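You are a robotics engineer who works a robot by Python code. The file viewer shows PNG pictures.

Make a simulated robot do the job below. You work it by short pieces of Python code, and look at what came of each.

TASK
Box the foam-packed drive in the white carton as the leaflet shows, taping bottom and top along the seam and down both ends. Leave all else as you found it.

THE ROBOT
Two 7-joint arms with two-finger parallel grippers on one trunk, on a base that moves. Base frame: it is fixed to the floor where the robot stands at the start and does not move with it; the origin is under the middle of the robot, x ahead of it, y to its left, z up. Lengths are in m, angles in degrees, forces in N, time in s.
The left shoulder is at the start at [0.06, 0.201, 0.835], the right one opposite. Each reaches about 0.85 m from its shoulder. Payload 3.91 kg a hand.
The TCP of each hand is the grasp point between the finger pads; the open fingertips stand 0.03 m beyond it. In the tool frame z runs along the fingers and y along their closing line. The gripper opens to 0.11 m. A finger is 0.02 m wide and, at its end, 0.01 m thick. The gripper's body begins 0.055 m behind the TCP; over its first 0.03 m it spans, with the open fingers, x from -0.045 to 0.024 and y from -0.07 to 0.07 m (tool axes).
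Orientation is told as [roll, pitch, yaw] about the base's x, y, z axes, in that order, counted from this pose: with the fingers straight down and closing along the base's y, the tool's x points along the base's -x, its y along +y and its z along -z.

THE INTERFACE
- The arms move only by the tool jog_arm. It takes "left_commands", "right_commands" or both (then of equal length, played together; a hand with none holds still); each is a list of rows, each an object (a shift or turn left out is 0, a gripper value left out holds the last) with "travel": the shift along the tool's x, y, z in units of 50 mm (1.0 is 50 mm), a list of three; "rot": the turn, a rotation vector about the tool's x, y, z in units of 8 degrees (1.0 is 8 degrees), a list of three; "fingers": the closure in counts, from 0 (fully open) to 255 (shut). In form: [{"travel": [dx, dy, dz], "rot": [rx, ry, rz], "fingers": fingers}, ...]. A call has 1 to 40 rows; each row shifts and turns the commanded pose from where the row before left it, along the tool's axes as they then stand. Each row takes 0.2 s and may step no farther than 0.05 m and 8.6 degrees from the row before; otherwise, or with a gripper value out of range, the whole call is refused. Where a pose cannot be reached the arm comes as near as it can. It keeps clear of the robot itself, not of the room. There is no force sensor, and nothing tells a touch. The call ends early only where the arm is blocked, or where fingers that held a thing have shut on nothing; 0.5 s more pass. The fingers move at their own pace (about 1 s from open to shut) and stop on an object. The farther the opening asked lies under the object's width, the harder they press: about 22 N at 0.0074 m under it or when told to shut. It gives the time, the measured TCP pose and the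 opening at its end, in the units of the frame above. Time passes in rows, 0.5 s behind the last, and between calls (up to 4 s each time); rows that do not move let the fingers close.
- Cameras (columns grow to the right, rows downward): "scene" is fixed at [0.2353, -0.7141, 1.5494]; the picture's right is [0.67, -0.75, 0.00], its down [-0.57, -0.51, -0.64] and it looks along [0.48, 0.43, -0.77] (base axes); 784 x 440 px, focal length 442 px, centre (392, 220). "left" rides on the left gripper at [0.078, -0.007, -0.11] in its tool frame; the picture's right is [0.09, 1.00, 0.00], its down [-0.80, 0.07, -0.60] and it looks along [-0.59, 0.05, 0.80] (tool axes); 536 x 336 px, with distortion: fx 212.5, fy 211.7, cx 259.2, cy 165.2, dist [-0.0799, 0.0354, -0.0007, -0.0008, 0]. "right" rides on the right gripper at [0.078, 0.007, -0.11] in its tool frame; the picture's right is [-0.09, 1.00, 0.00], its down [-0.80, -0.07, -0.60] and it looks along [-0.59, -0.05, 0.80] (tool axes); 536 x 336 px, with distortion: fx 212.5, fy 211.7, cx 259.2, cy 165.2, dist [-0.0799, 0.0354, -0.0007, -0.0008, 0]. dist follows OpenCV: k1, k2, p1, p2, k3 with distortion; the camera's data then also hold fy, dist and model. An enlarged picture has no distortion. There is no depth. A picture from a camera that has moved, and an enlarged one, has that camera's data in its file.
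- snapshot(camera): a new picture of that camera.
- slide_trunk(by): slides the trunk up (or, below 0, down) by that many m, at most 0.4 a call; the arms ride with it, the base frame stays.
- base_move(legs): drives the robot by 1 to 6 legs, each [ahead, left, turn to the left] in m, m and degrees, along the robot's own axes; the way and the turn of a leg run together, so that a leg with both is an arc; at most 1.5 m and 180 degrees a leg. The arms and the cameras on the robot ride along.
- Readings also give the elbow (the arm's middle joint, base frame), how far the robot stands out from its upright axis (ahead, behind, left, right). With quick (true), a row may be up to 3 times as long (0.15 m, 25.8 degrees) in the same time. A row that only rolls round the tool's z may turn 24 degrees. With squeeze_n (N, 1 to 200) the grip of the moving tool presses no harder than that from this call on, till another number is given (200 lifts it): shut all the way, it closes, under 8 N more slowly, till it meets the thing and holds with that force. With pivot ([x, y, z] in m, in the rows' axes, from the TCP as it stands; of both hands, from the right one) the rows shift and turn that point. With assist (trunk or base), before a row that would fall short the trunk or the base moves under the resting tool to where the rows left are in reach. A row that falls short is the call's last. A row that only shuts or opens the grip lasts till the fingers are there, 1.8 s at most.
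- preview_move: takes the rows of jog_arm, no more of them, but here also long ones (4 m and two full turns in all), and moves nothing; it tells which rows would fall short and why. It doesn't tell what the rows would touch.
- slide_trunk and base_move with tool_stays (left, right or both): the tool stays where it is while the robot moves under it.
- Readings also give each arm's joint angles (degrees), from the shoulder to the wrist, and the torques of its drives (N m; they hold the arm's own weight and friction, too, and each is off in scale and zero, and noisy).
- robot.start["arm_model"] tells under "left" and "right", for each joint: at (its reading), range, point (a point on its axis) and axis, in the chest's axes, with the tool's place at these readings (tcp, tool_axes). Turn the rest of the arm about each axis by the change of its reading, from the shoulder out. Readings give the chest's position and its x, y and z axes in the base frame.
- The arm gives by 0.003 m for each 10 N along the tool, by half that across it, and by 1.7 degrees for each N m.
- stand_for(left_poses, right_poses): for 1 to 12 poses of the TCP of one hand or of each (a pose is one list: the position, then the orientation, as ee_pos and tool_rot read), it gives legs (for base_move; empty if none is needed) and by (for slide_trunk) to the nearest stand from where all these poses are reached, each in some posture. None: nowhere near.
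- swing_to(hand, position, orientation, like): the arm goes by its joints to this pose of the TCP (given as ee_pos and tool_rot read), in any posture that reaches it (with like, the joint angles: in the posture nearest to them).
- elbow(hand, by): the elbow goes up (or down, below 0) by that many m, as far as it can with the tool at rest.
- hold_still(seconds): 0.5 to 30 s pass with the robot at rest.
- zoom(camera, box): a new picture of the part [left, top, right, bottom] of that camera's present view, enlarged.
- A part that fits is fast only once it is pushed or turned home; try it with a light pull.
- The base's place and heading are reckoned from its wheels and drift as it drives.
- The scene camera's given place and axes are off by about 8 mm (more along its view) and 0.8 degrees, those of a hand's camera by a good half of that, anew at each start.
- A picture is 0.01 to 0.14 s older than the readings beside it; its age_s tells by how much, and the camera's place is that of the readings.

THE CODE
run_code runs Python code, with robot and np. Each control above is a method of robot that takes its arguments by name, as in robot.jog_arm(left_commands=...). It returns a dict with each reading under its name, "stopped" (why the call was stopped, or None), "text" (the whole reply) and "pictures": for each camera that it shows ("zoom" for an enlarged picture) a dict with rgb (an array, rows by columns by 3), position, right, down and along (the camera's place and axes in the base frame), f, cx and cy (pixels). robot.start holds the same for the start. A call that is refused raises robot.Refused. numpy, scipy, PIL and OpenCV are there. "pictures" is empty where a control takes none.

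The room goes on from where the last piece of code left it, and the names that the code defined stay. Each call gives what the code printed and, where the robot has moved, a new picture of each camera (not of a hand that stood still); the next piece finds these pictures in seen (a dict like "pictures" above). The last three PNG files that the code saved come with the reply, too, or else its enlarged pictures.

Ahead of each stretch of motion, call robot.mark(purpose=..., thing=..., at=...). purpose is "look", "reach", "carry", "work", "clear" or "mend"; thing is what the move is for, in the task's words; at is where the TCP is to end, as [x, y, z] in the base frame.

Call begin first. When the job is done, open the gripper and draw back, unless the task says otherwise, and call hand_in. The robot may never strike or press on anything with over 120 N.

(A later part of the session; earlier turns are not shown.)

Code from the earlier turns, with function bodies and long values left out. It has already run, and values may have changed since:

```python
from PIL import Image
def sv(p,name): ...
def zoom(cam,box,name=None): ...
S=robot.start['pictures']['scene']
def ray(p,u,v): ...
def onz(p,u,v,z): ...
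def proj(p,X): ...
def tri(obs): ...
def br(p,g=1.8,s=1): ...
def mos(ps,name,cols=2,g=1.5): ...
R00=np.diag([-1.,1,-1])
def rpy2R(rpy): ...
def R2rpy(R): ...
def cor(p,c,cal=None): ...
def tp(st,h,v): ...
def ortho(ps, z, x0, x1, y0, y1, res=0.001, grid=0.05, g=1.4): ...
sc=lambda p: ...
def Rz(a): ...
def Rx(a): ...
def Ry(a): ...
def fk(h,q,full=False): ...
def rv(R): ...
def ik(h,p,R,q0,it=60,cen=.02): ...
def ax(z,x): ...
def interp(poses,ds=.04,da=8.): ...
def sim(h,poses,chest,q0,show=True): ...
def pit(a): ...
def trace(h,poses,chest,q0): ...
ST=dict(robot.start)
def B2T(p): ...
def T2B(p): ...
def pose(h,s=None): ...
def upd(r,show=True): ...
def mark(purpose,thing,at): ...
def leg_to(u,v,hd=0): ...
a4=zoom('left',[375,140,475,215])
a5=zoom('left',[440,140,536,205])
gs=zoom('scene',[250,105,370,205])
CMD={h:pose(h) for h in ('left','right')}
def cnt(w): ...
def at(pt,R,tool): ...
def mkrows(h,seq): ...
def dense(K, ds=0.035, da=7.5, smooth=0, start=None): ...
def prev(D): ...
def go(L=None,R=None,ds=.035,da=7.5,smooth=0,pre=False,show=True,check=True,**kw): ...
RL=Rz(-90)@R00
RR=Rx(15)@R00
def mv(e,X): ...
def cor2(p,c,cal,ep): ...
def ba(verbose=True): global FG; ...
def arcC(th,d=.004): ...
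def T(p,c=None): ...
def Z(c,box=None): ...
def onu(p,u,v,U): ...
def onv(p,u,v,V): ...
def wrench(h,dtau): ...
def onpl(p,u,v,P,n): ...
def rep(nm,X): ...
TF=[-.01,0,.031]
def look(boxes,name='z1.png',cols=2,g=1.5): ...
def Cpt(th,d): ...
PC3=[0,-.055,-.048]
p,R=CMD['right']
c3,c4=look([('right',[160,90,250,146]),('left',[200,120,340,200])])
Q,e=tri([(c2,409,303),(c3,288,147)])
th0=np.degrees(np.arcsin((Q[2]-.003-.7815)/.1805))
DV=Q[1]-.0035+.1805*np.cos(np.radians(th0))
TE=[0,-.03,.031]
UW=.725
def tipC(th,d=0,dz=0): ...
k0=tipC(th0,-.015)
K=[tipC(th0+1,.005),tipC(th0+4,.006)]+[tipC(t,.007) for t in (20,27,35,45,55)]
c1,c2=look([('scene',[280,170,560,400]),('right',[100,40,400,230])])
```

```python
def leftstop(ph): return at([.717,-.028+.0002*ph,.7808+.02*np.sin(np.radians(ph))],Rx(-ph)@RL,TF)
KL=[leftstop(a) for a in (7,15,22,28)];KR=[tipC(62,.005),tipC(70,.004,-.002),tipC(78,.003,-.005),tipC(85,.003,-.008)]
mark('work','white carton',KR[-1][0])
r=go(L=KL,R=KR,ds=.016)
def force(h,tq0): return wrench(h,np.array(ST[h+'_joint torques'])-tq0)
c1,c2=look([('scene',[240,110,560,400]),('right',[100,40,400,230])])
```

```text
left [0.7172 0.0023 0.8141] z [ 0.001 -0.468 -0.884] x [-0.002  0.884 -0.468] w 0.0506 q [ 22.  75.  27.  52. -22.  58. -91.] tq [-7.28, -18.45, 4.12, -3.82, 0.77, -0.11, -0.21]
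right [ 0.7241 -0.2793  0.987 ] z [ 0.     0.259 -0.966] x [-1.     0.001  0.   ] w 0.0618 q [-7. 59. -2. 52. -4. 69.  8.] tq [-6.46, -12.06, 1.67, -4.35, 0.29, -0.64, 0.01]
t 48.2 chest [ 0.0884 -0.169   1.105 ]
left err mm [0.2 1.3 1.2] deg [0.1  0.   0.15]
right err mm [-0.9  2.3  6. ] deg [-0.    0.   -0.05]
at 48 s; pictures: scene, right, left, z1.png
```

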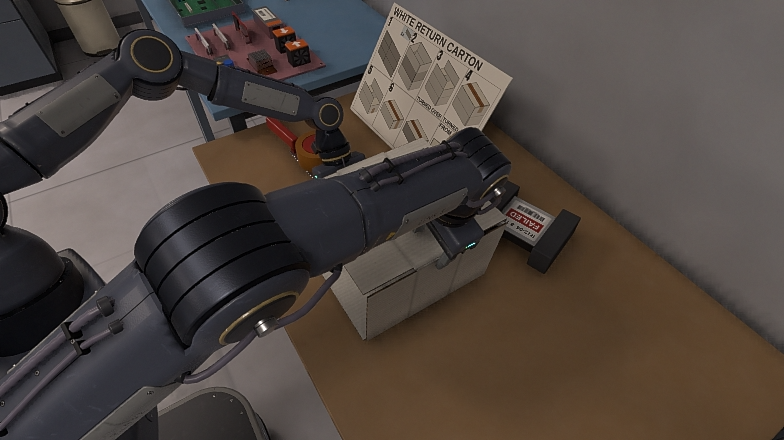

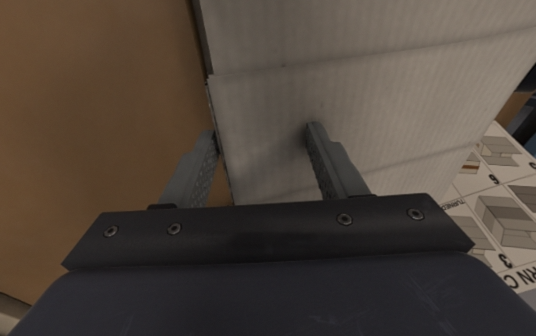

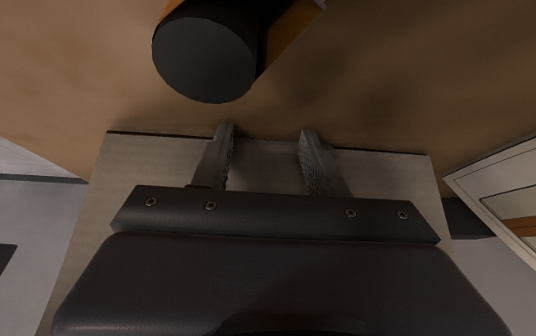

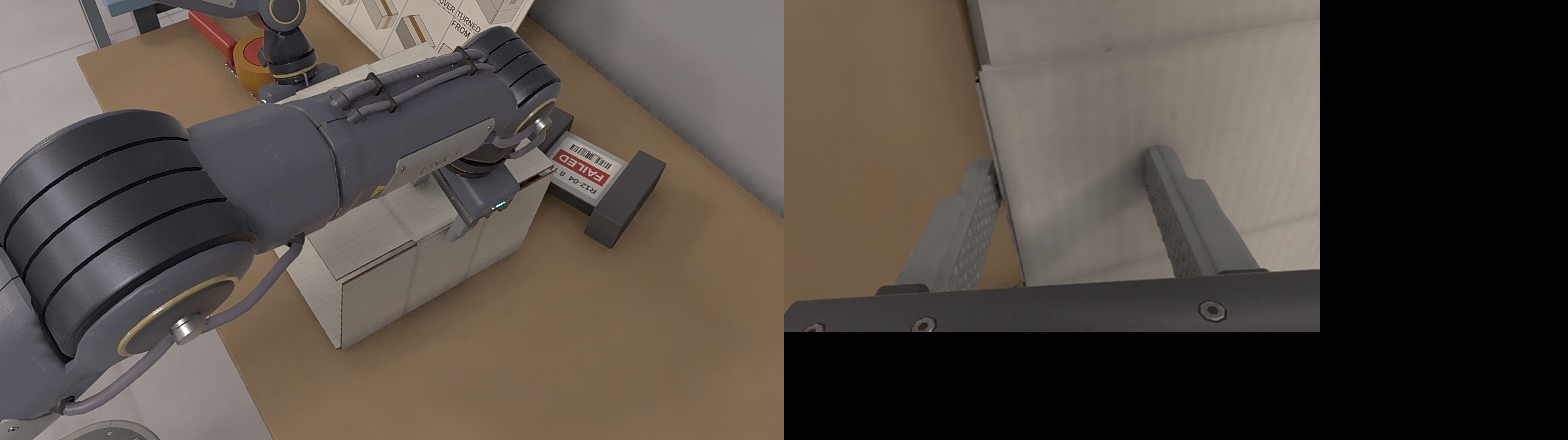

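```python
p,R=CMD['left'];G=25
K=[(p+[0,.012,.004],R),(p+[-.03,.03,.05],R),([.6,.04,.89],Ry(-12)@Rx(-22)@Rz(15)@RL),([.53,.0,.895],pit(G+10))]
mark('reach','white carton',K[-1][0])
r=go(L=K,ds=[.008,.03,.035,.035])
c1,c2=look([('scene',[240,110,560,400]),('right',[100,40,400,230])])
```

```text
left [0.53   0.001  0.8943] z [ 0.819 -0.003 -0.574] x [-0.574  0.004 -0.819] w 0.0506 q [ 18.  54.  18. 138.  14. -70. -38.] tq [-4.24, -10.82, 2.65, -0.79, -0.36, -0.88, -0.26]
right [ 0.7243 -0.2792  0.9868] z [ 0.001  0.262 -0.965] x [-1.    -0.001 -0.002] w 0.0618 q [-7. 59. -2. 52. -4. 69.  7.] tq [-6.34, -12.71, 1.33, -3.67, 0.1, -0.28, 0.06]
t 52.7 chest [ 0.0881 -0.1693  1.1052]
left err mm [-0.   1.  -0.7] deg [ 0.06 -0.   -0.27]
at 53 s; pictures: scene, left, z1.png
```

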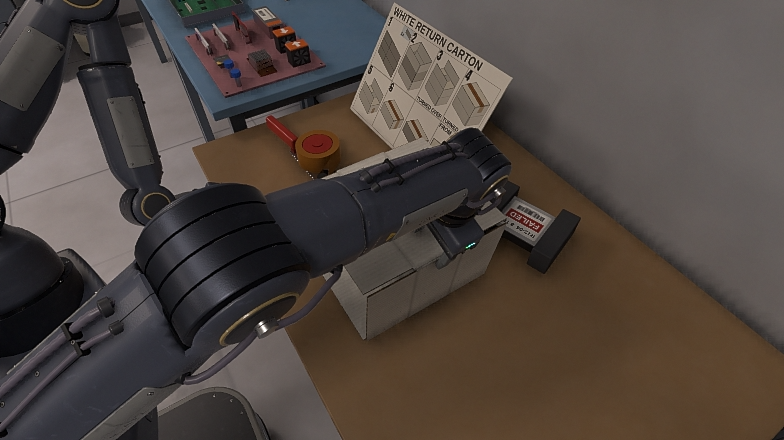

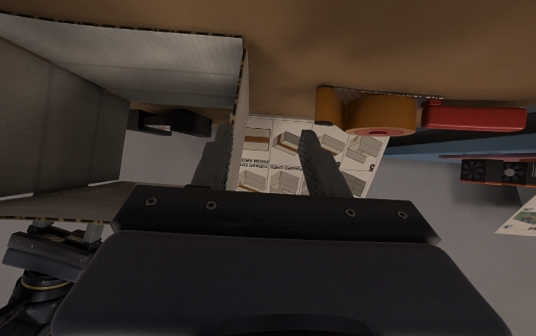

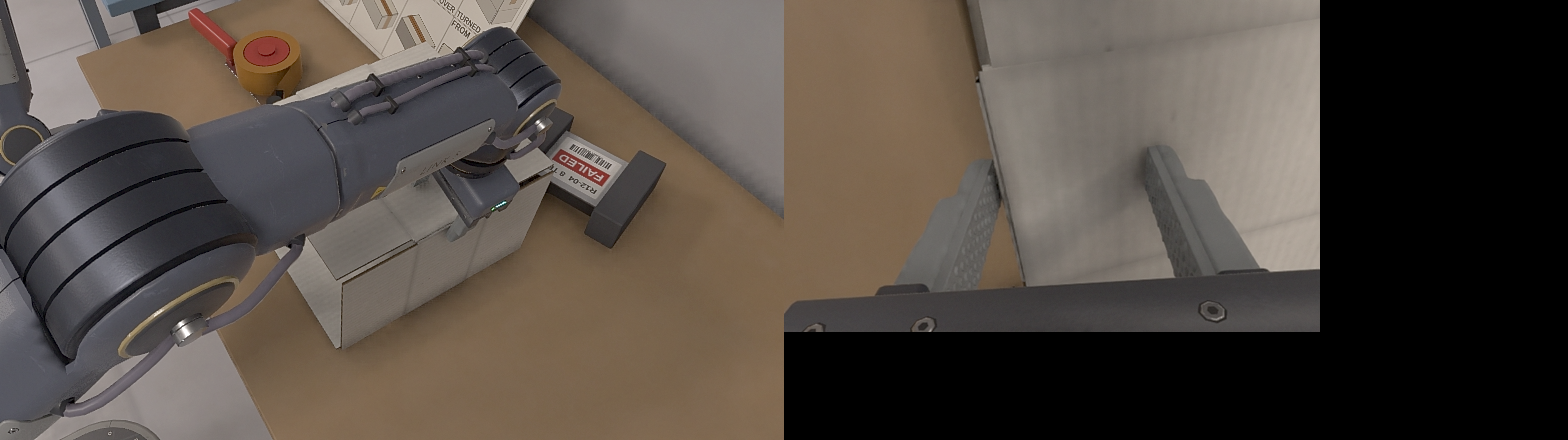

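```python
gA=Z('left',[305,75,425,150]);gB=Z('left',[415,80,536,150]);gS=Z('scene',[250,105,370,185]);mos([gA,gB,gS],'z2.png')
TT=[0,.031,.031];p,R=CMD['right']
def Ch(th,r=.1805): t=np.radians(th);return np.array([UW,DV-r*np.cos(t),.7815+r*np.sin(t)])
offT=p+R@TT-Ch(85,.175);print(offT)
def over(th,i=.0055): return at(Ch(th,.1805-i)+offT,Rx(15-(th-85)/5)@R00,TT)
mark('work','white carton',over(135)[0])
r=go(R=[over(t,i) for t,i in ((92,.0055),(100,.0055),(108,.005),(116,.005),(124,.004),(131,.004),(135,.004))],ds=.03)
c1=Z('left')
r=go(R=[over(t,i) for t,i in ((128,.003),(120,.003),(112,.002),(104,.001),(98,-.003),(90,-.004))],ds=.03)
c2=Z('left');c3=Z('right');mos([c1,c2,c3],'z1.png')
```

```text
[0.     0.0593 0.0033]
left [0.53   0.0016 0.8943] z [ 0.819 -0.    -0.574] x [-0.574  0.002 -0.819] w 0.0506 q [ 18.  54.  18. 138.  14. -70. -38.] tq [-4.09, -10.8, 2.27, -0.92, -0.44, -0.69, -0.23]
right [ 0.7255 -0.1341  0.9417] z [ 0.002  0.084 -0.996] x [-1.    -0.001 -0.002] w 0.0613 q [-23.  76.  -6.  36.  -8.  74.  24.] tq [-6.23, -15.49, 0.56, -4.98, 0.04, -0.02, 0.02]
t 54.7 chest [ 0.0884 -0.1687  1.1052]
right err mm [0.5 3.  3.9] deg [-0.2  -0.1   0.05]
left [0.5302 0.0012 0.8942] z [ 0.818 -0.003 -0.575] x [-0.575  0.004 -0.818] w 0.0506 q [ 18.  54.  18. 138.  14. -70. -38.] tq [-4.09, -11.43, 2.66, -0.9, -0.46, -0.84, -0.18]
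right [ 0.7232 -0.2629  0.9916] z [-0.     0.239 -0.971] x [-1.    -0.001  0.   ] w 0.06 q [-9. 59. -2. 52. -4. 70. 10.] tq [-6.93, -17.22, 1.78, -5.81, 0.34, -0.07, -0.04]
t 57.0 chest [ 0.0889 -0.1691  1.1051]
right err mm [-1.8  3.  -0.2] deg [-0.2  -0.    0.05]
at 57 s; pictures: scene, right, z2.png, z1.png
```

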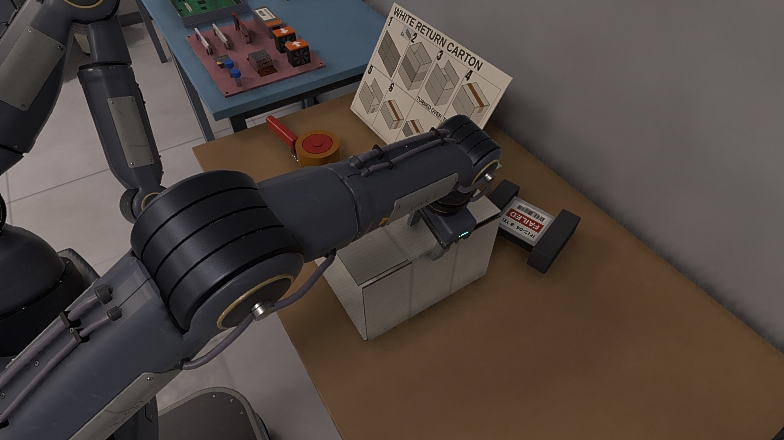

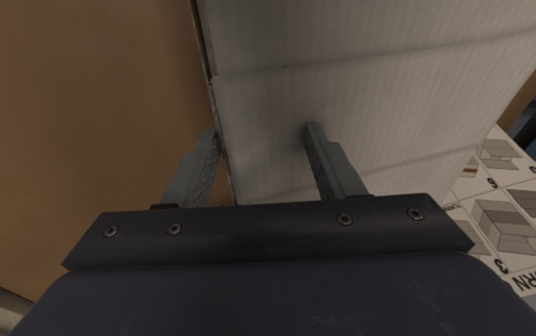

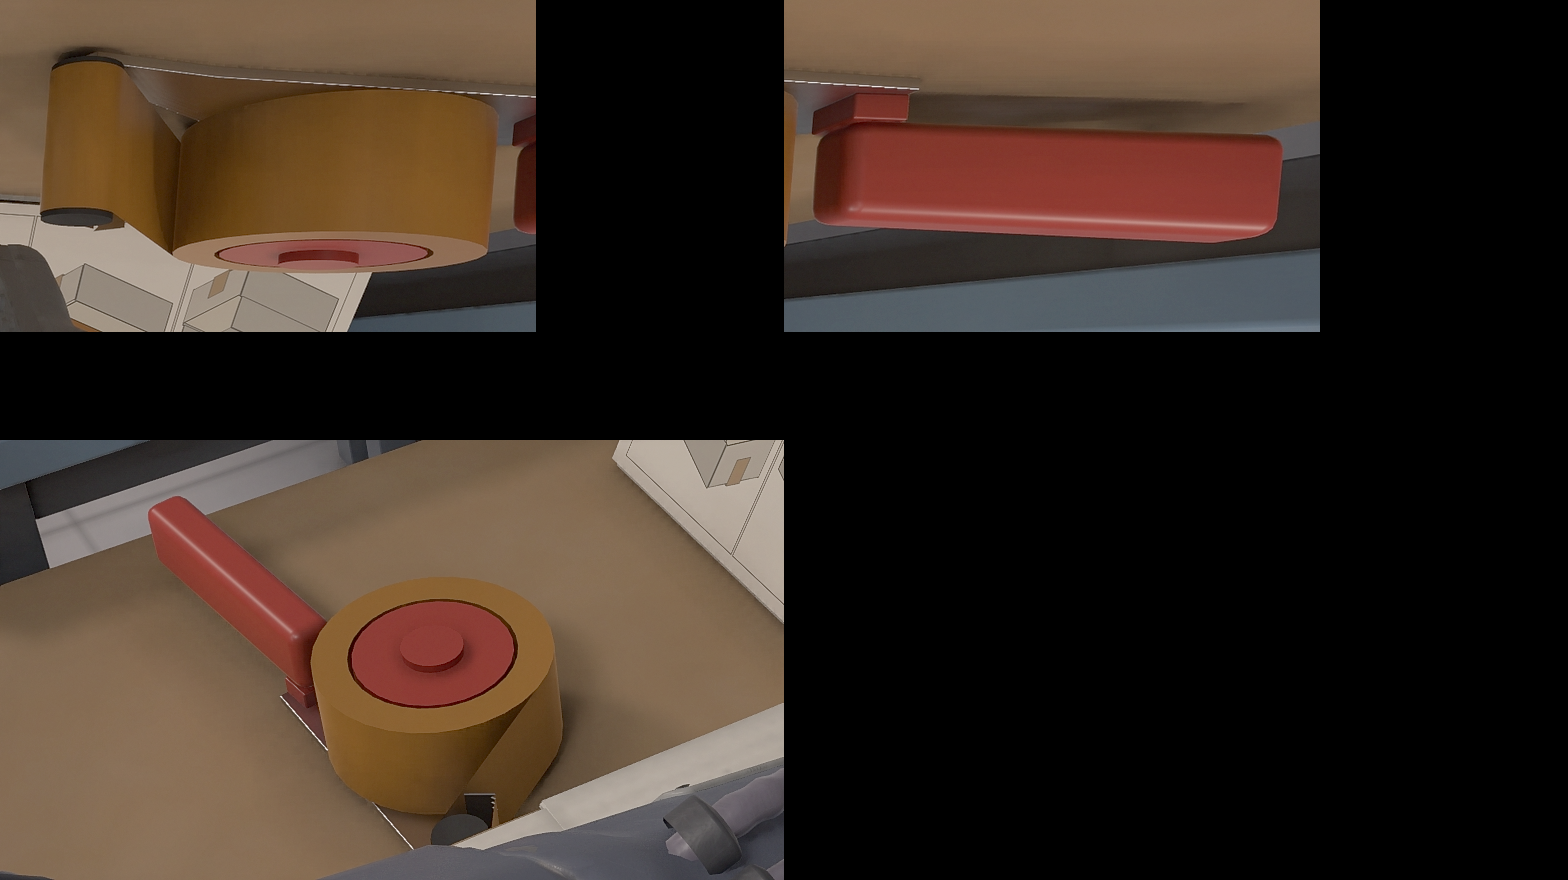

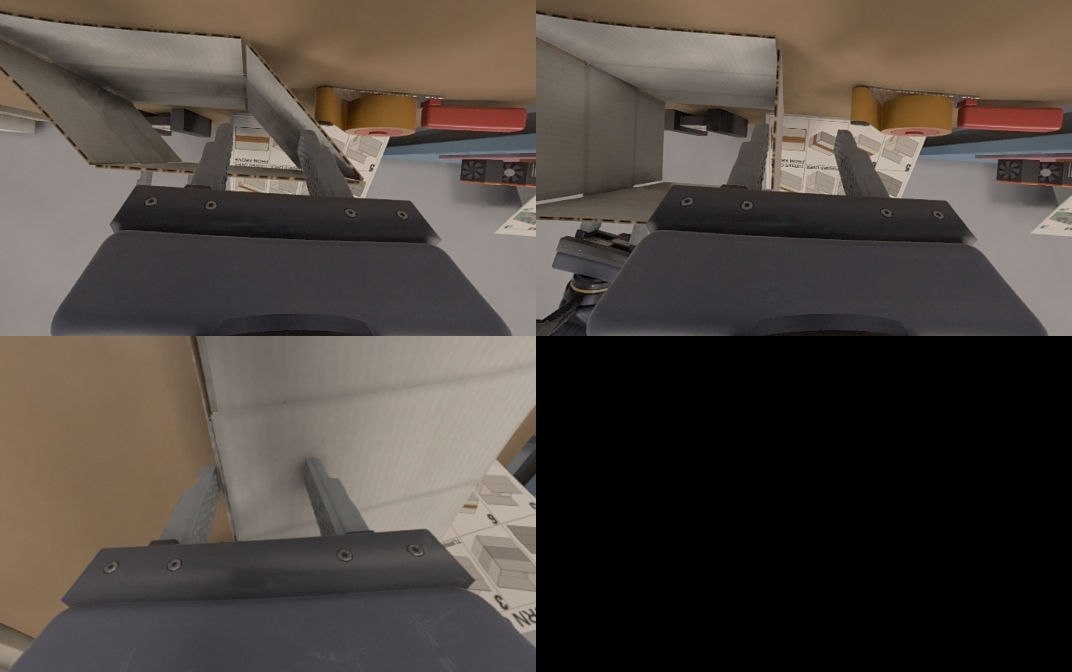

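```python
p,R=CMD['right']
mark('clear','white carton',p+[0,-.03,0])
r=go(R=[(p+[0,-.03,0.001],R)],ds=.012)
c1,c2,c3=look([('left',[150,25,330,200]),('right',[100,40,400,230]),('scene',[320,190,520,350])])
```

```text
left [0.5302 0.0012 0.8942] z [ 0.818 -0.003 -0.575] x [-0.575  0.004 -0.818] w 0.0506 q [ 18.  54.  18. 138.  14. -70. -38.] tq [-4.15, -10.99, 2.55, -0.72, -0.45, -0.86, -0.23]
right [ 0.7234 -0.296   0.9936] z [-0.001  0.24  -0.971] x [-1.    -0.003  0.   ] w 0.06 q [-6. 58. -2. 53. -4. 70.  6.] tq [-7.36, -17.03, 1.61, -6.15, 0.27, 0.04, 0.04]
t 58.0 chest [ 0.0889 -0.1692  1.1051]
right err mm [-1.6 -0.   0.8] deg [-0.1  -0.    0.15]
at 58 s; pictures: scene, right, z1.png
```

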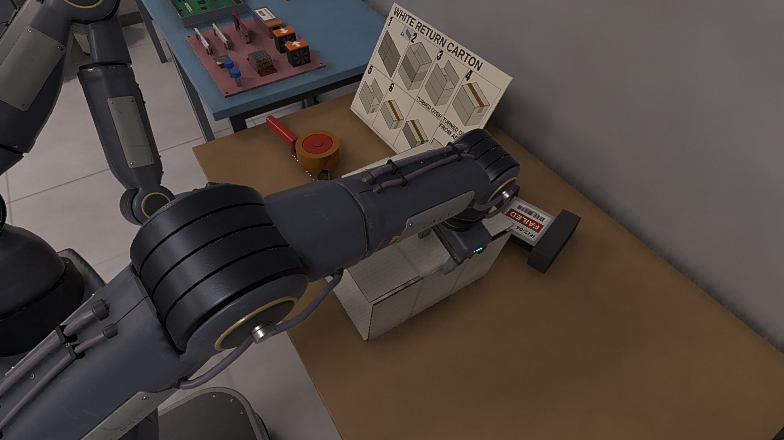

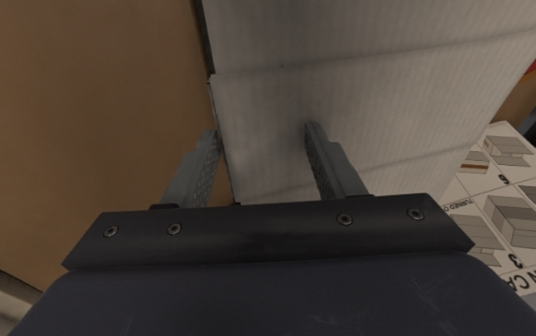

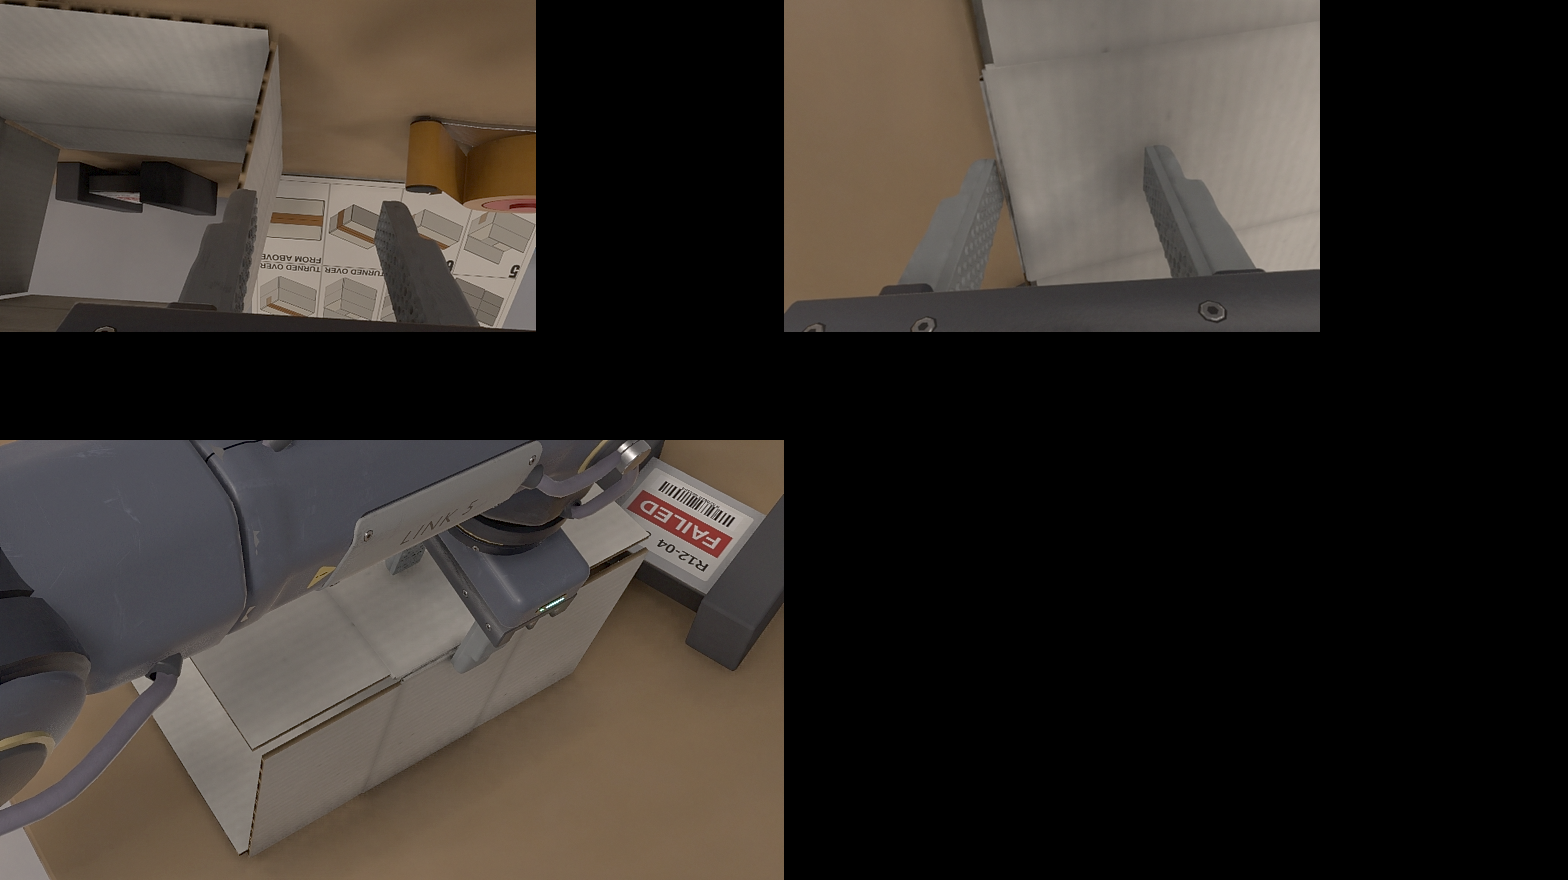

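```python
p,R=CMD['right']
mark('clear','white carton',p+[0,-.04,-.006])
r=go(R=[(p+[0,-.04,-.006],R)],ds=.014)
c1,c2,c3=look([('left',[150,25,330,200]),('right',[100,40,400,230]),('scene',[320,190,520,350])])
```

```text
left [0.5303 0.0011 0.8942] z [ 0.818 -0.003 -0.575] x [-0.575  0.004 -0.818] w 0.0506 q [ 18.  54.  18. 138.  14. -70. -38.] tq [-4.51, -11.1, 2.68, -0.59, -0.47, -0.78, -0.26]
right [ 0.7246 -0.3341  0.9859] z [-0.001  0.24  -0.971] x [-1.    -0.003  0.   ] w 0.0598 q [-3. 57. -2. 53. -4. 71.  3.] tq [-7.35, -17.28, 1.55, -5.42, 0.27, 0.01, 0.04]
t 59.1 chest [ 0.0889 -0.1693  1.1051]
right err mm [-0.4  1.9 -0.9] deg [-0.1  -0.    0.15]
at 59 s; pictures: scene, right, z1.png
```

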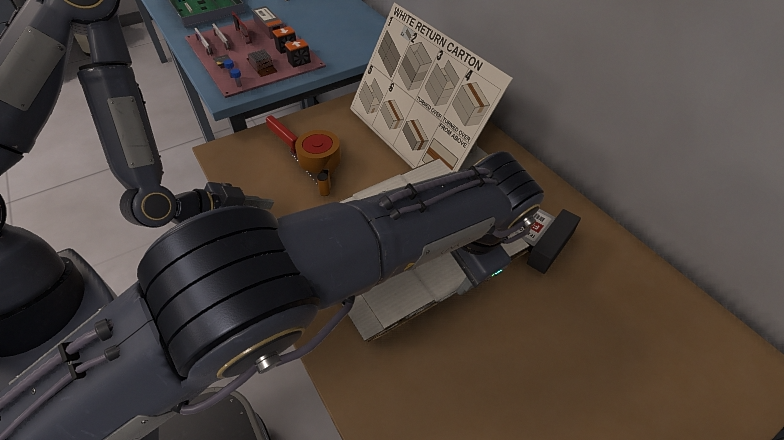

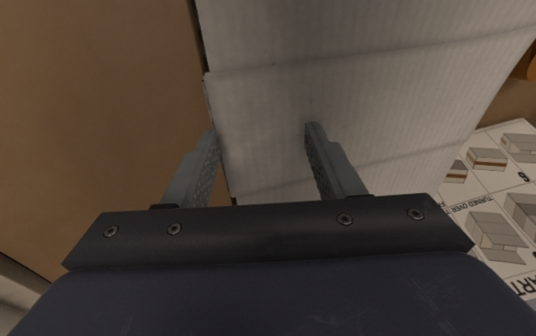

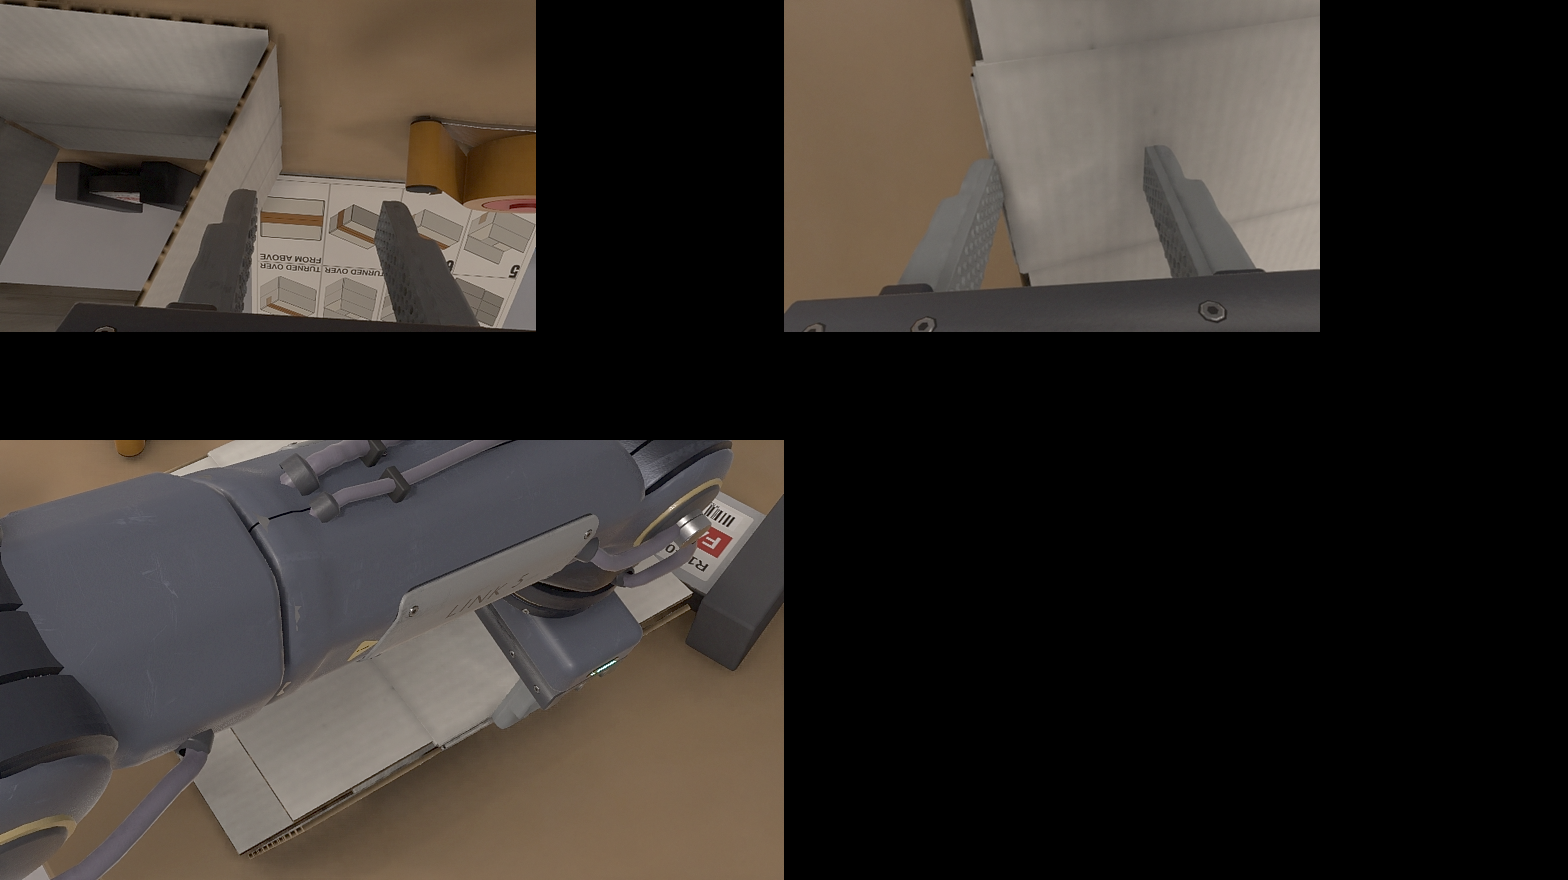

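```python
def over(th,i=.0055): return at(Ch(th,.1805-i)+offT,Rx(np.interp(th,[60,85,135,150,175],[15,15,5,3.5,2]))@R00,TT)
mark('work','white carton',over(148)[0])
r=go(R=[over(t,i) for t,i in ((69,.001),(76,.003),(84,.005),(92,.0055),(100,.0055),(108,.005),(116,.005),(124,.004),(132,.004),(139,.003),(144,.003),(148,.002))],ds=.03)
c1=Z('left',[200,25,420,160]);print(force('right',[-7.3,-19.3,1.3,-6,0,0,0]))
for i in range(2): upd(robot.hold_still(seconds=4),False);print(pose('right')[0],ST['right_joint torques'])
r=go(R=[over(t,i) for t,i in ((140,.002),(130,.002),(120,.002),(110,.001),(102,-.003),(95,-.004),(88,-.004))],ds=.035)
c2=Z('left',[150,25,330,200]);c3=Z('right',[100,40,400,230]);mos([c1,c2,c3],'z1.png')
```

```text
left [0.5293 0.001  0.8947] z [ 0.818 -0.002 -0.575] x [-0.575  0.002 -0.818] w 0.0506 q [ 18.  54.  18. 138.  14. -70. -38.] tq [-5.14, -11.99, 3.33, -0.99, -0.83, -0.92, -0.3]
right [ 0.724  -0.1073  0.9092] z [ 0.     0.066 -0.998] x [-1.     0.003  0.   ] w 0.0605 q [-24.  82.  -7.  31.  -8.  73.  26.] tq [-7.68, -18.27, 1.47, -5.27, 0.52, 0.04, -0.03]
t 61.9 chest [ 0.0894 -0.1692  1.1052]
right err mm [-1.   2.7  0.9] deg [ 0.1  -0.   -0.15]
[ 1.6291 -0.3658  0.9538]
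[ 0.7238 -0.1076  0.9091] [-7.27, -18.8, 0.86, -5.93, 0.24, 0.06, -0.04]
[ 0.7238 -0.1076  0.9091] [-7.44, -18.8, 0.84, -5.88, 0.22, 0.01, -0.01]
left [ 0.5292 -0.      0.8958] z [ 0.818 -0.004 -0.575] x [-0.575  0.003 -0.818] w 0.0505 q [ 18.  54.  18. 138.  14. -70. -38.] tq [-4.48, -11.44, 2.57, -0.46, -0.36, -0.91, -0.21]
right [ 0.7242 -0.2704  0.9911] z [ 0.003  0.247 -0.969] x [-1.    -0.003 -0.003] w 0.0602 q [-8. 59. -2. 52. -4. 70.  8.] tq [-7.14, -17.92, 1.34, -5.76, 0.22, 0.06, 0.06]
t 71.8 chest [ 0.0883 -0.1694  1.105 ]
right err mm [-0.8  2.2 -0.4] deg [-0.1  -0.2   0.15]
at 72 s; pictures: scene, right, z1.png
```

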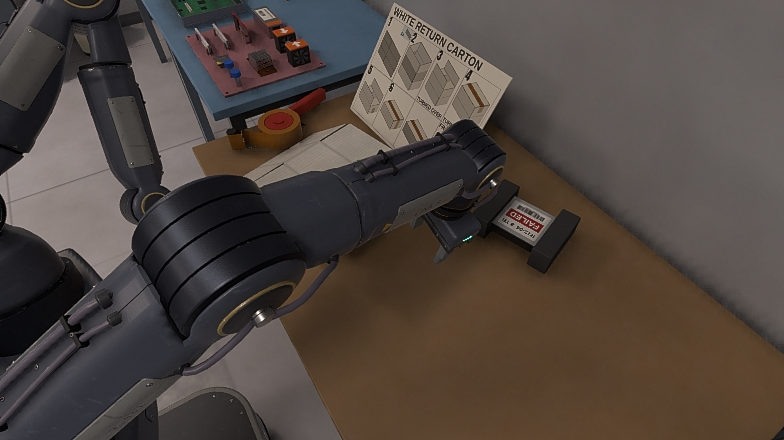

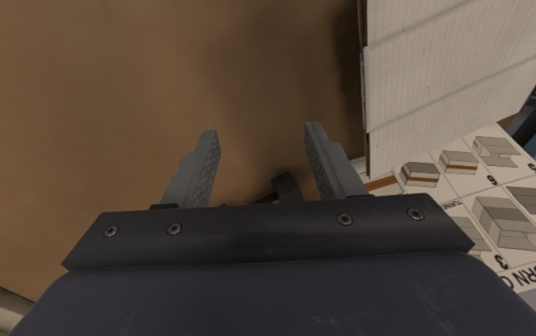

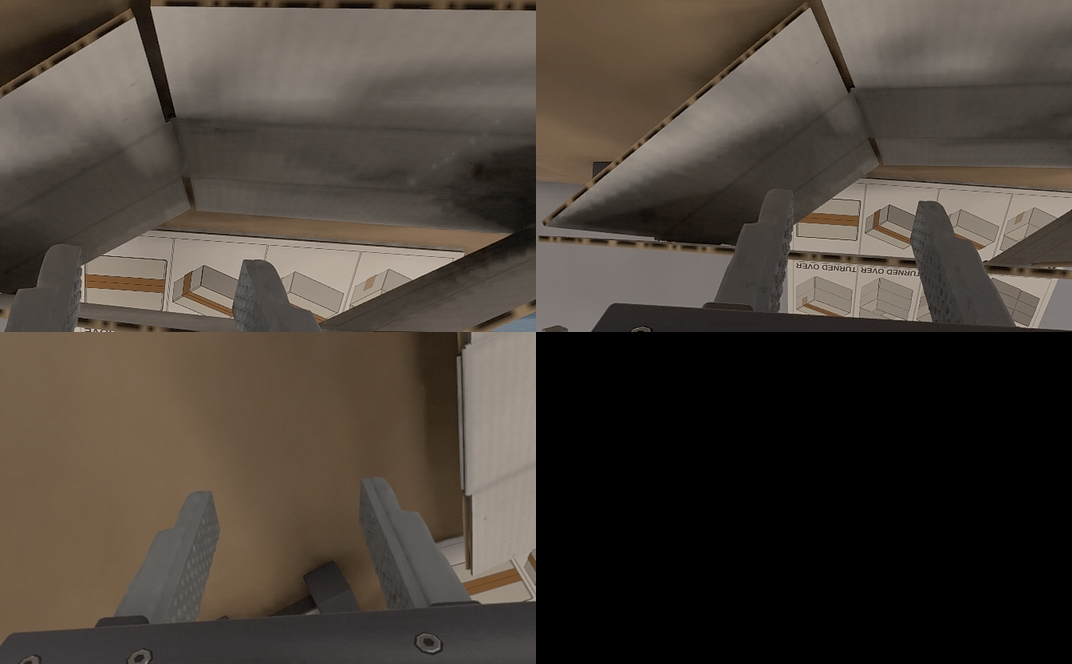

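```python
cL=c2
c1,c2,c3,c4=look([('scene',[205,75,345,165]),('scene',[330,0,530,200]),('left',None),('left',[330,0,536,200])])
c5=Z('scene');d=np.abs(c5['rgb'].astype(int)-S['rgb']).astype(np.uint8);Image.fromarray(d[:220,150:600]*2).resize((1350,660)).save('z2.png')
```

```text
at 72 s; pictures: z1.png, z2.png
```

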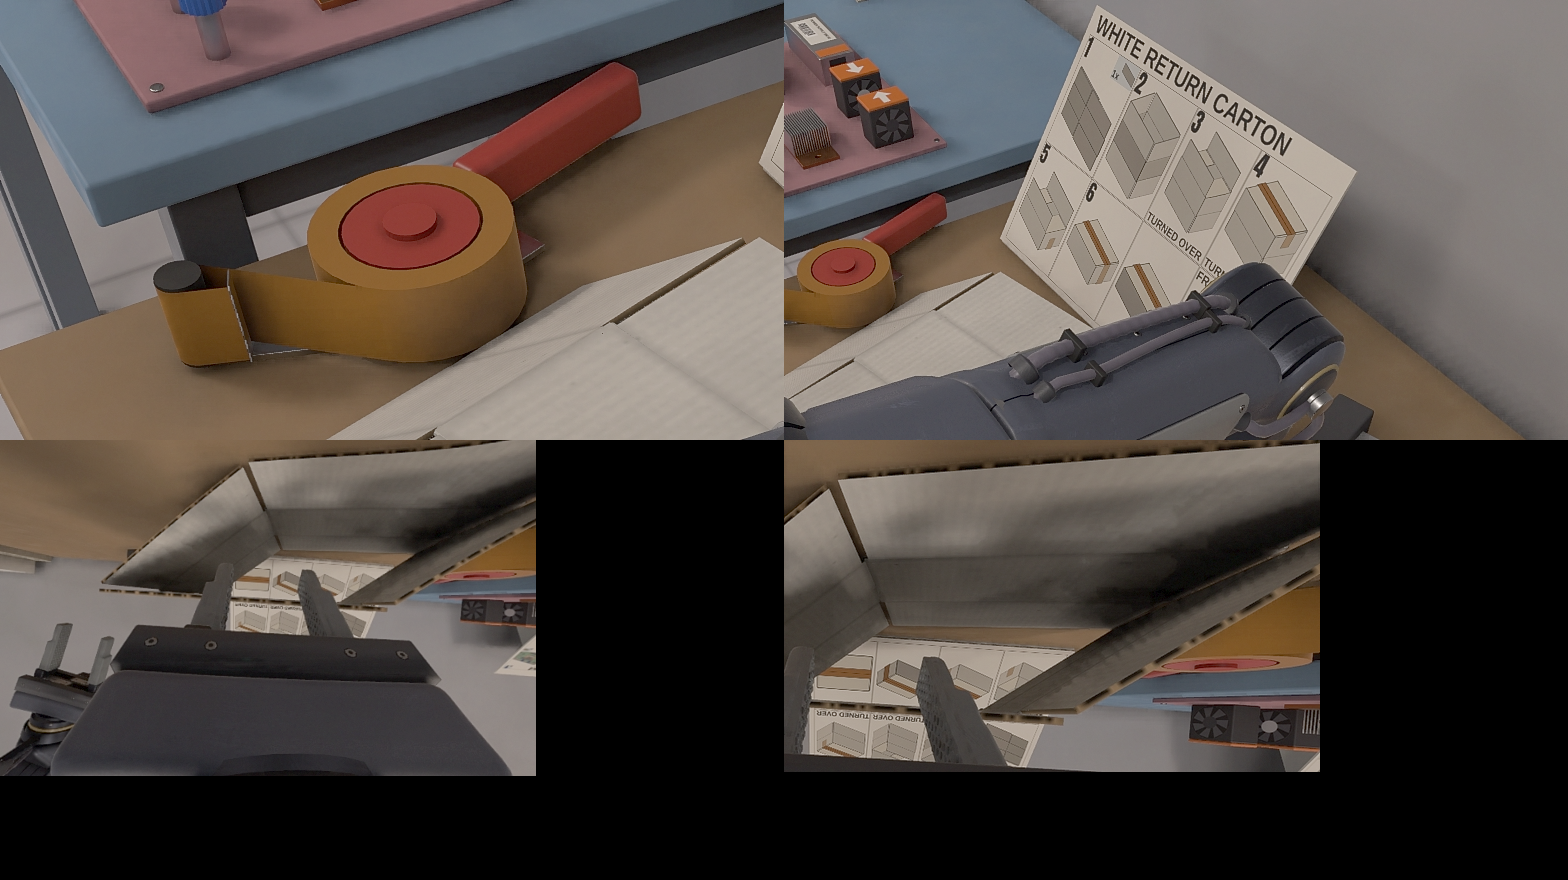

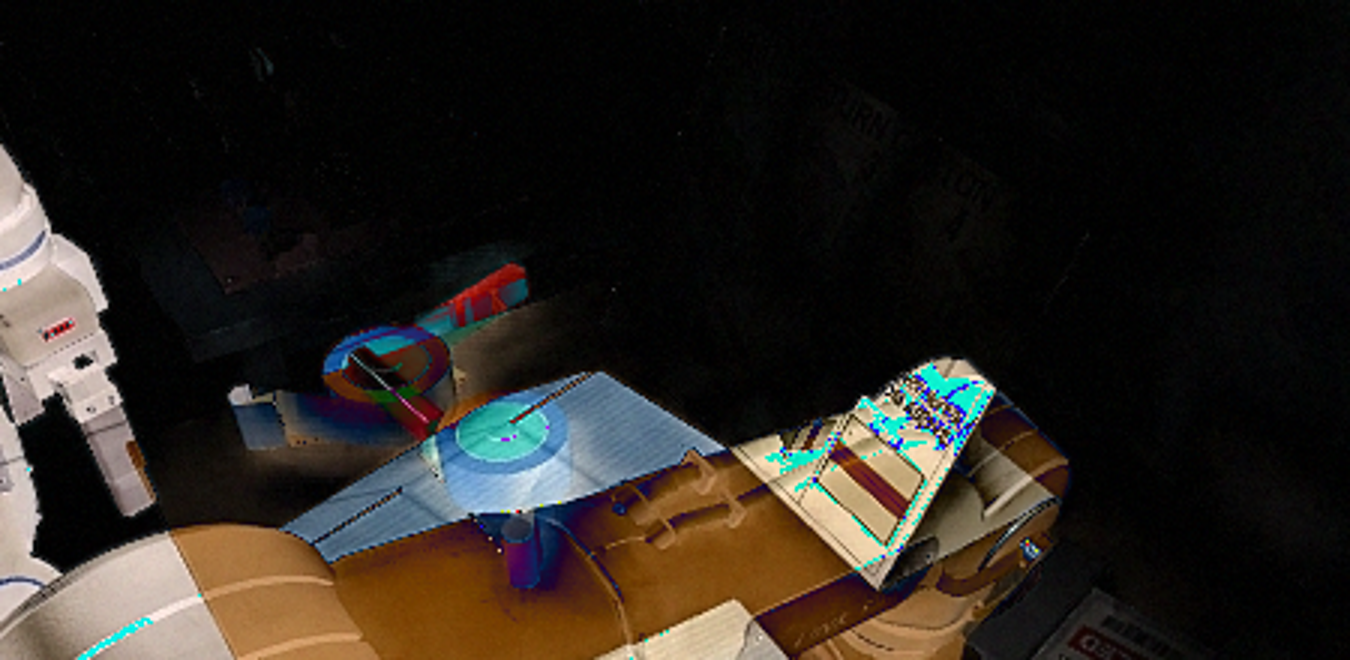

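```python
gN=c1
gs_=T(gs,'scene');a4_=T(a4,'left');a5_=T(a5,'left')
print('roller top',tri([(gs_,446.5,315.5),(a4_,138,152),(gA,76,218)]))
print('hub',tri([(gs_,424,163),(a4_,315,234),(gA,319,264)]))
print('plate',tri([(gs_,304,206),(a4_,421,96),(gB,135,89)]))
print('blade root',tri([(gs_,449,284),(a4_,165,176),(gA,124,226)]))
for z in (.832,.834): print('blade',onz(gs_,449,284,z),onz(gs_,474,284,z),'roller',onz(gs_,446.5,315.5,z),onz(gs_,423,316,z),onz(gs_,470,316,z),'roll',onz(gs_,327,178,z-.003),onz(gs_,523,168,z-.003))
ortho([gs_],.833,.62,.82,.05,.42,.0004,.02).save('z1.png');ortho([gs_],.823,.62,.82,.05,.42,.0004,.02).save('z2.png');ortho([gN],.833,.52,.9,.22,.42,.0004,.02).save('z3.png')
```

```text
roller top (array([0.6909, 0.09  , 0.8346]), [0.00042039563437550786, 0.0006789598541655816, 0.0008796106097333779])
hub (array([0.7331, 0.2035, 0.8364]), [0.0006065624999256644, 0.0007013211033863939, 0.0011937709512812673])
plate (array([0.6793, 0.2675, 0.7829]), [0.0002553053325427167, 0.0007996966769752898, 0.0005838857979230085])
blade root (array([0.7037, 0.1115, 0.8336]), [0.0007606728677722535, 0.0007203399416764366, 0.0007026457314393018])
blade [0.7038 0.1137 0.832 ] [0.715  0.1069 0.832 ] roller [0.6922 0.093  0.832 ] [0.6816 0.0989 0.832 ] [0.7024 0.0864 0.832 ] roll [0.6847 0.2291 0.829 ] [0.782  0.1805 0.829 ]
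blade [0.703  0.1117 0.834 ] [0.7142 0.1049 0.834 ] roller [0.6915 0.091  0.834 ] [0.6809 0.097  0.834 ] [0.7017 0.0844 0.834 ] roll [0.684  0.2268 0.831 ] [0.781  0.1783 0.831 ]
at 72 s; pictures: z1.png, z2.png, z3.png
```

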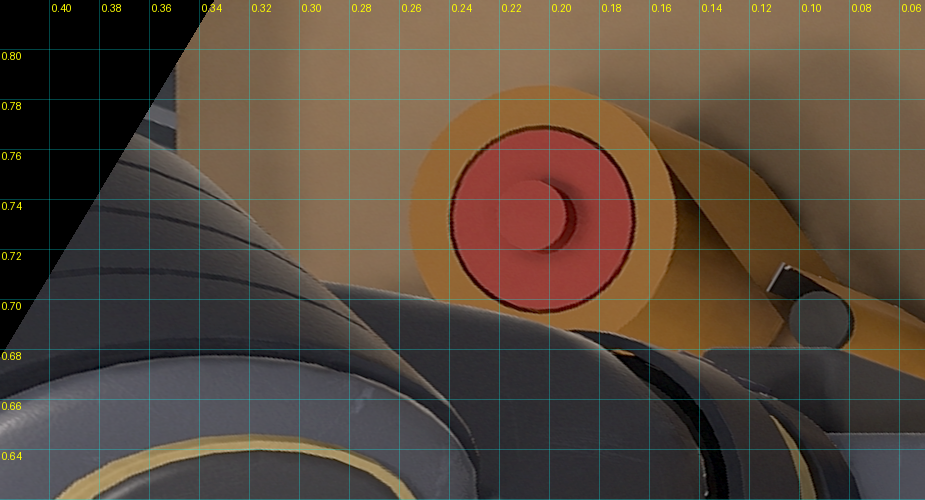

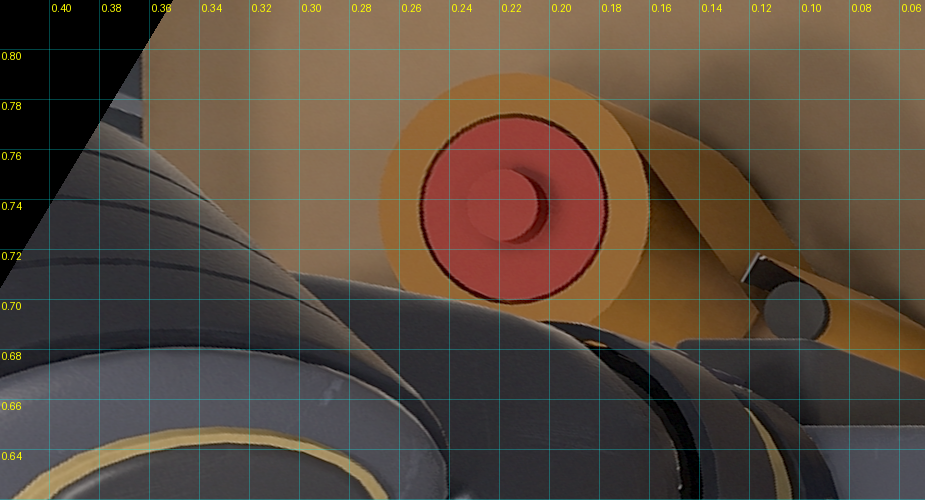

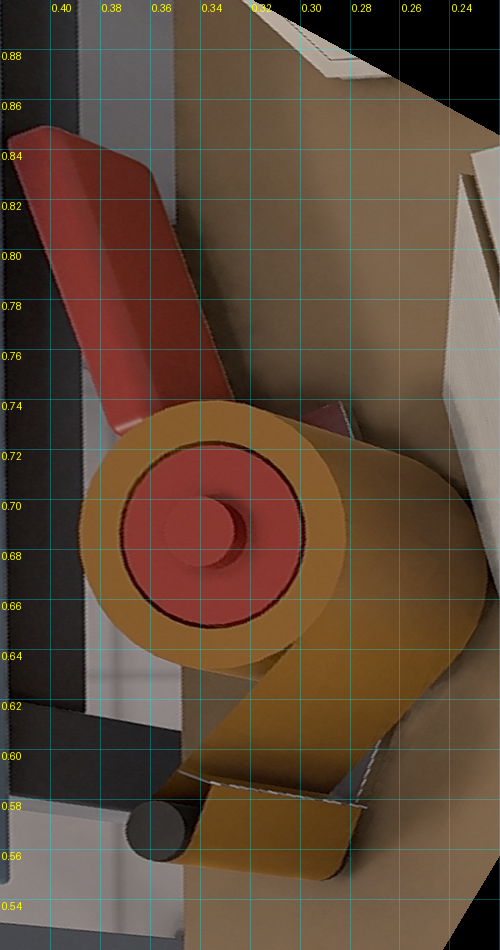

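```python
def segd(a,b,c,d):
    t=np.linspace(0,1,12)[:,None];P=a+(b-a)*t;Q=c+(d-c)*t
    return np.linalg.norm(P[:,None]-Q[None],axis=2).min()
def caps(h,q,chest):
    p,R,pts,axs=fk(h,q,True);p=p+chest;pts=pts+chest
    return [(pts[1],pts[3],.065),(pts[3],pts[5],.055),(pts[5],p+R@[0,0,-.1],.05),(p+R@[0,-.05,-.08],p+R@[0,.05,-.08],.03),(p+R@[.078,0,-.11],p+R@[-.03,0,-.075],.025),(p+R@[0,0,.02],p+R@[0,0,-.05],.015)]
def cdist(A,B): return min(segd(a,b,c,d)-r-s for a,b,r in A for c,d,s in B)
def gunframe(psi,eps):
    s=Rz(psi)@[0,1,0];z=np.array([0,0,1.]);e=np.radians(eps);a=np.cos(e)*s+np.sin(e)*z;b=-np.sin(e)*s+np.cos(e)*z
    return np.stack([b,a,np.cross(b,a)],1)   # columns b,a,c
def grasp(beta,a0): 
    t=np.radians(beta);return np.array([.021,a0,0]),ax([0,-np.cos(t),-np.sin(t)],[0,-np.sin(t),np.cos(t)])
def ikn(h,p,R,q0):
    q=np.array(q0,float);q[2]*=.5
    return ik(h,p,R,q,30)
def evalcfg(psi,du,dv,cz,top,beta=30,a0=.243,hy=0,hs=.0,show=False):
    chest=np.array([-du,-dv,cz]);s=Rz(psi)@[0,1,0];gp,gR=grasp(beta,a0)
    Rh=Rz(psi+hy)@pit(20)@Rz(180) if True else None
    ph=np.array([.01,0,top+.01])+hs*s-Rh@[0,0,.031]
    best=None
    for q0 in ([20,60,0,120,0,-80,170],[20,60,0,120,0,-80,-170],[0,60,20,120,-120,70,-40]):
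        q,e,el=ik('right',ph-chest,Rh,q0)
        if best is None or e<best[1]-1e-3: best=(q,e,el)
    qr,er,elr=best;CR=caps('right',qr,chest);q=[-40,30,0,70,0,70,30];out=[]
    for sx,dz,ep in ((-.145,-.06,88),(-.145,.0,95),(-.11,.0125,105),(-.05,.0125,105),(.1,.0125,90),(.145,0,35),(.145,-.075,35),(.145,-.075,60)):
        Gm=gunframe(psi,ep);o=sx*s+[0,0,top+dz];q,e,el=ikn('left',o+Gm@gp-chest,Gm@gR,q)
        out.append((e,cdist(caps('left',q,chest),CR),cdist([(o+Gm@[.055,.108,0],o+Gm@[.021,.2,0],.055)],CR[:3])))
        if show: print(q.round(),np.round(out[-1],3),(el+chest).round(2))
    o=np.array(out);print(psi,du,dv,'R',qr.round(),'er %.3f'%er,(elr+chest).round(2),'L err %.3f dist %.3f gun %.3f'%(o[:,0].max(),o[:,1].min(),o[:4,2].min()))
for psi in (0,15,30):
    for du in (.45,.53):
        for dv in (-.03,.05,.12): evalcfg(psi,du,dv,1.14,.98)
```

```text
0 0.45 -0.03 R [-17.  61.  21. 134.  37. -92. 152.] er 0.000 [-0.11 -0.15  1.33] L err 0.000 dist -0.103 gun 0.047
0 0.45 0.05 R [-29.  66.  22. 122.  48. -90. 149.] er 0.000 [-0.12 -0.16  1.32] L err 0.000 dist -0.092 gun 0.053
0 0.45 0.12 R [-37.  70.  23. 110.  55. -87. 145.] er 0.000 [-0.14 -0.18  1.31] L err 0.000 dist -0.068 gun 0.061
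0 0.53 -0.03 R [-16.  57.  12. 122.  33. -75. 149.] er 0.000 [-0.2  -0.16  1.34] L err 0.000 dist -0.093 gun 0.075
0 0.53 0.05 R [-27.  63.  14. 111.  44. -75. 145.] er 0.000 [-0.2  -0.17  1.33] L err 0.000 dist -0.051 gun 0.075
0 0.53 0.12 R [-35.  69.  15. 100.  52. -74. 140.] er 0.000 [-0.21 -0.19  1.32] L err 0.000 dist -0.021 gun 0.075
15 0.45 -0.03 R [ -9.  55.  15. 139.  15. -82. 150.] er 0.000 [-0.12 -0.2   1.34] L err 0.005 dist -0.087 gun 0.073
15 0.45 0.05 R [-22.  61.  19. 130.  28. -82. 148.] er 0.000 [-0.12 -0.2   1.33] L err 0.000 dist -0.055 gun 0.073
15 0.45 0.12 R [-31.  66.  20. 119.  37. -79. 145.] er 0.000 [-0.13 -0.22  1.33] L err 0.000 dist -0.037 gun 0.073
15 0.53 -0.03 R [ -7.  53.  11. 126.  11. -65. 149.] er 0.000 [-0.2  -0.21  1.34] L err 0.046 dist -0.033 gun 0.073
15 0.53 0.05 R [-20.  59.  12. 118.  24. -66. 147.] er 0.000 [-0.2  -0.22  1.34] L err 0.000 dist -0.036 gun 0.073
15 0.53 0.12 R [-29.  64.  13. 108.  33. -65. 143.] er 0.000 [-0.2  -0.23  1.33] L err 0.000 dist -0.015 gun 0.073
30 0.45 -0.03 R [ -0.  49.   9. 139. -11. -67. 151.] er 0.000 [-0.14 -0.24  1.35] L err 0.041 dist -0.005 gun 0.072
30 0.45 0.05 R [-14.  56.  14. 133.   6. -70. 148.] er 0.000 [-0.12 -0.25  1.34] L err 0.000 dist -0.017 gun 0.072
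30 0.45 0.12 R [-24.  61.  17. 124.  17. -69. 146.] er 0.000 [-0.12 -0.26  1.34] L err 0.000 dist -0.004 gun 0.072
30 0.53 -0.03 R [  5.  50.  13. 125. -14. -52. 151.] er 0.000 [-0.21 -0.27  1.34] L err 0.087 dist 0.032 gun 0.072
30 0.53 0.05 R [ -9.  55.  12. 119.   1. -55. 149.] er 0.000 [-0.2  -0.27  1.34] L err 0.042 dist 0.015 gun 0.072
30 0.53 0.12 R [-20.  61.  13. 112.  11. -55. 146.] er 0.000 [-0.19 -0.28  1.33] L err 0.007 dist 0.007 gun 0.072
at 72 s; pictures: none, as the robot has not moved
```

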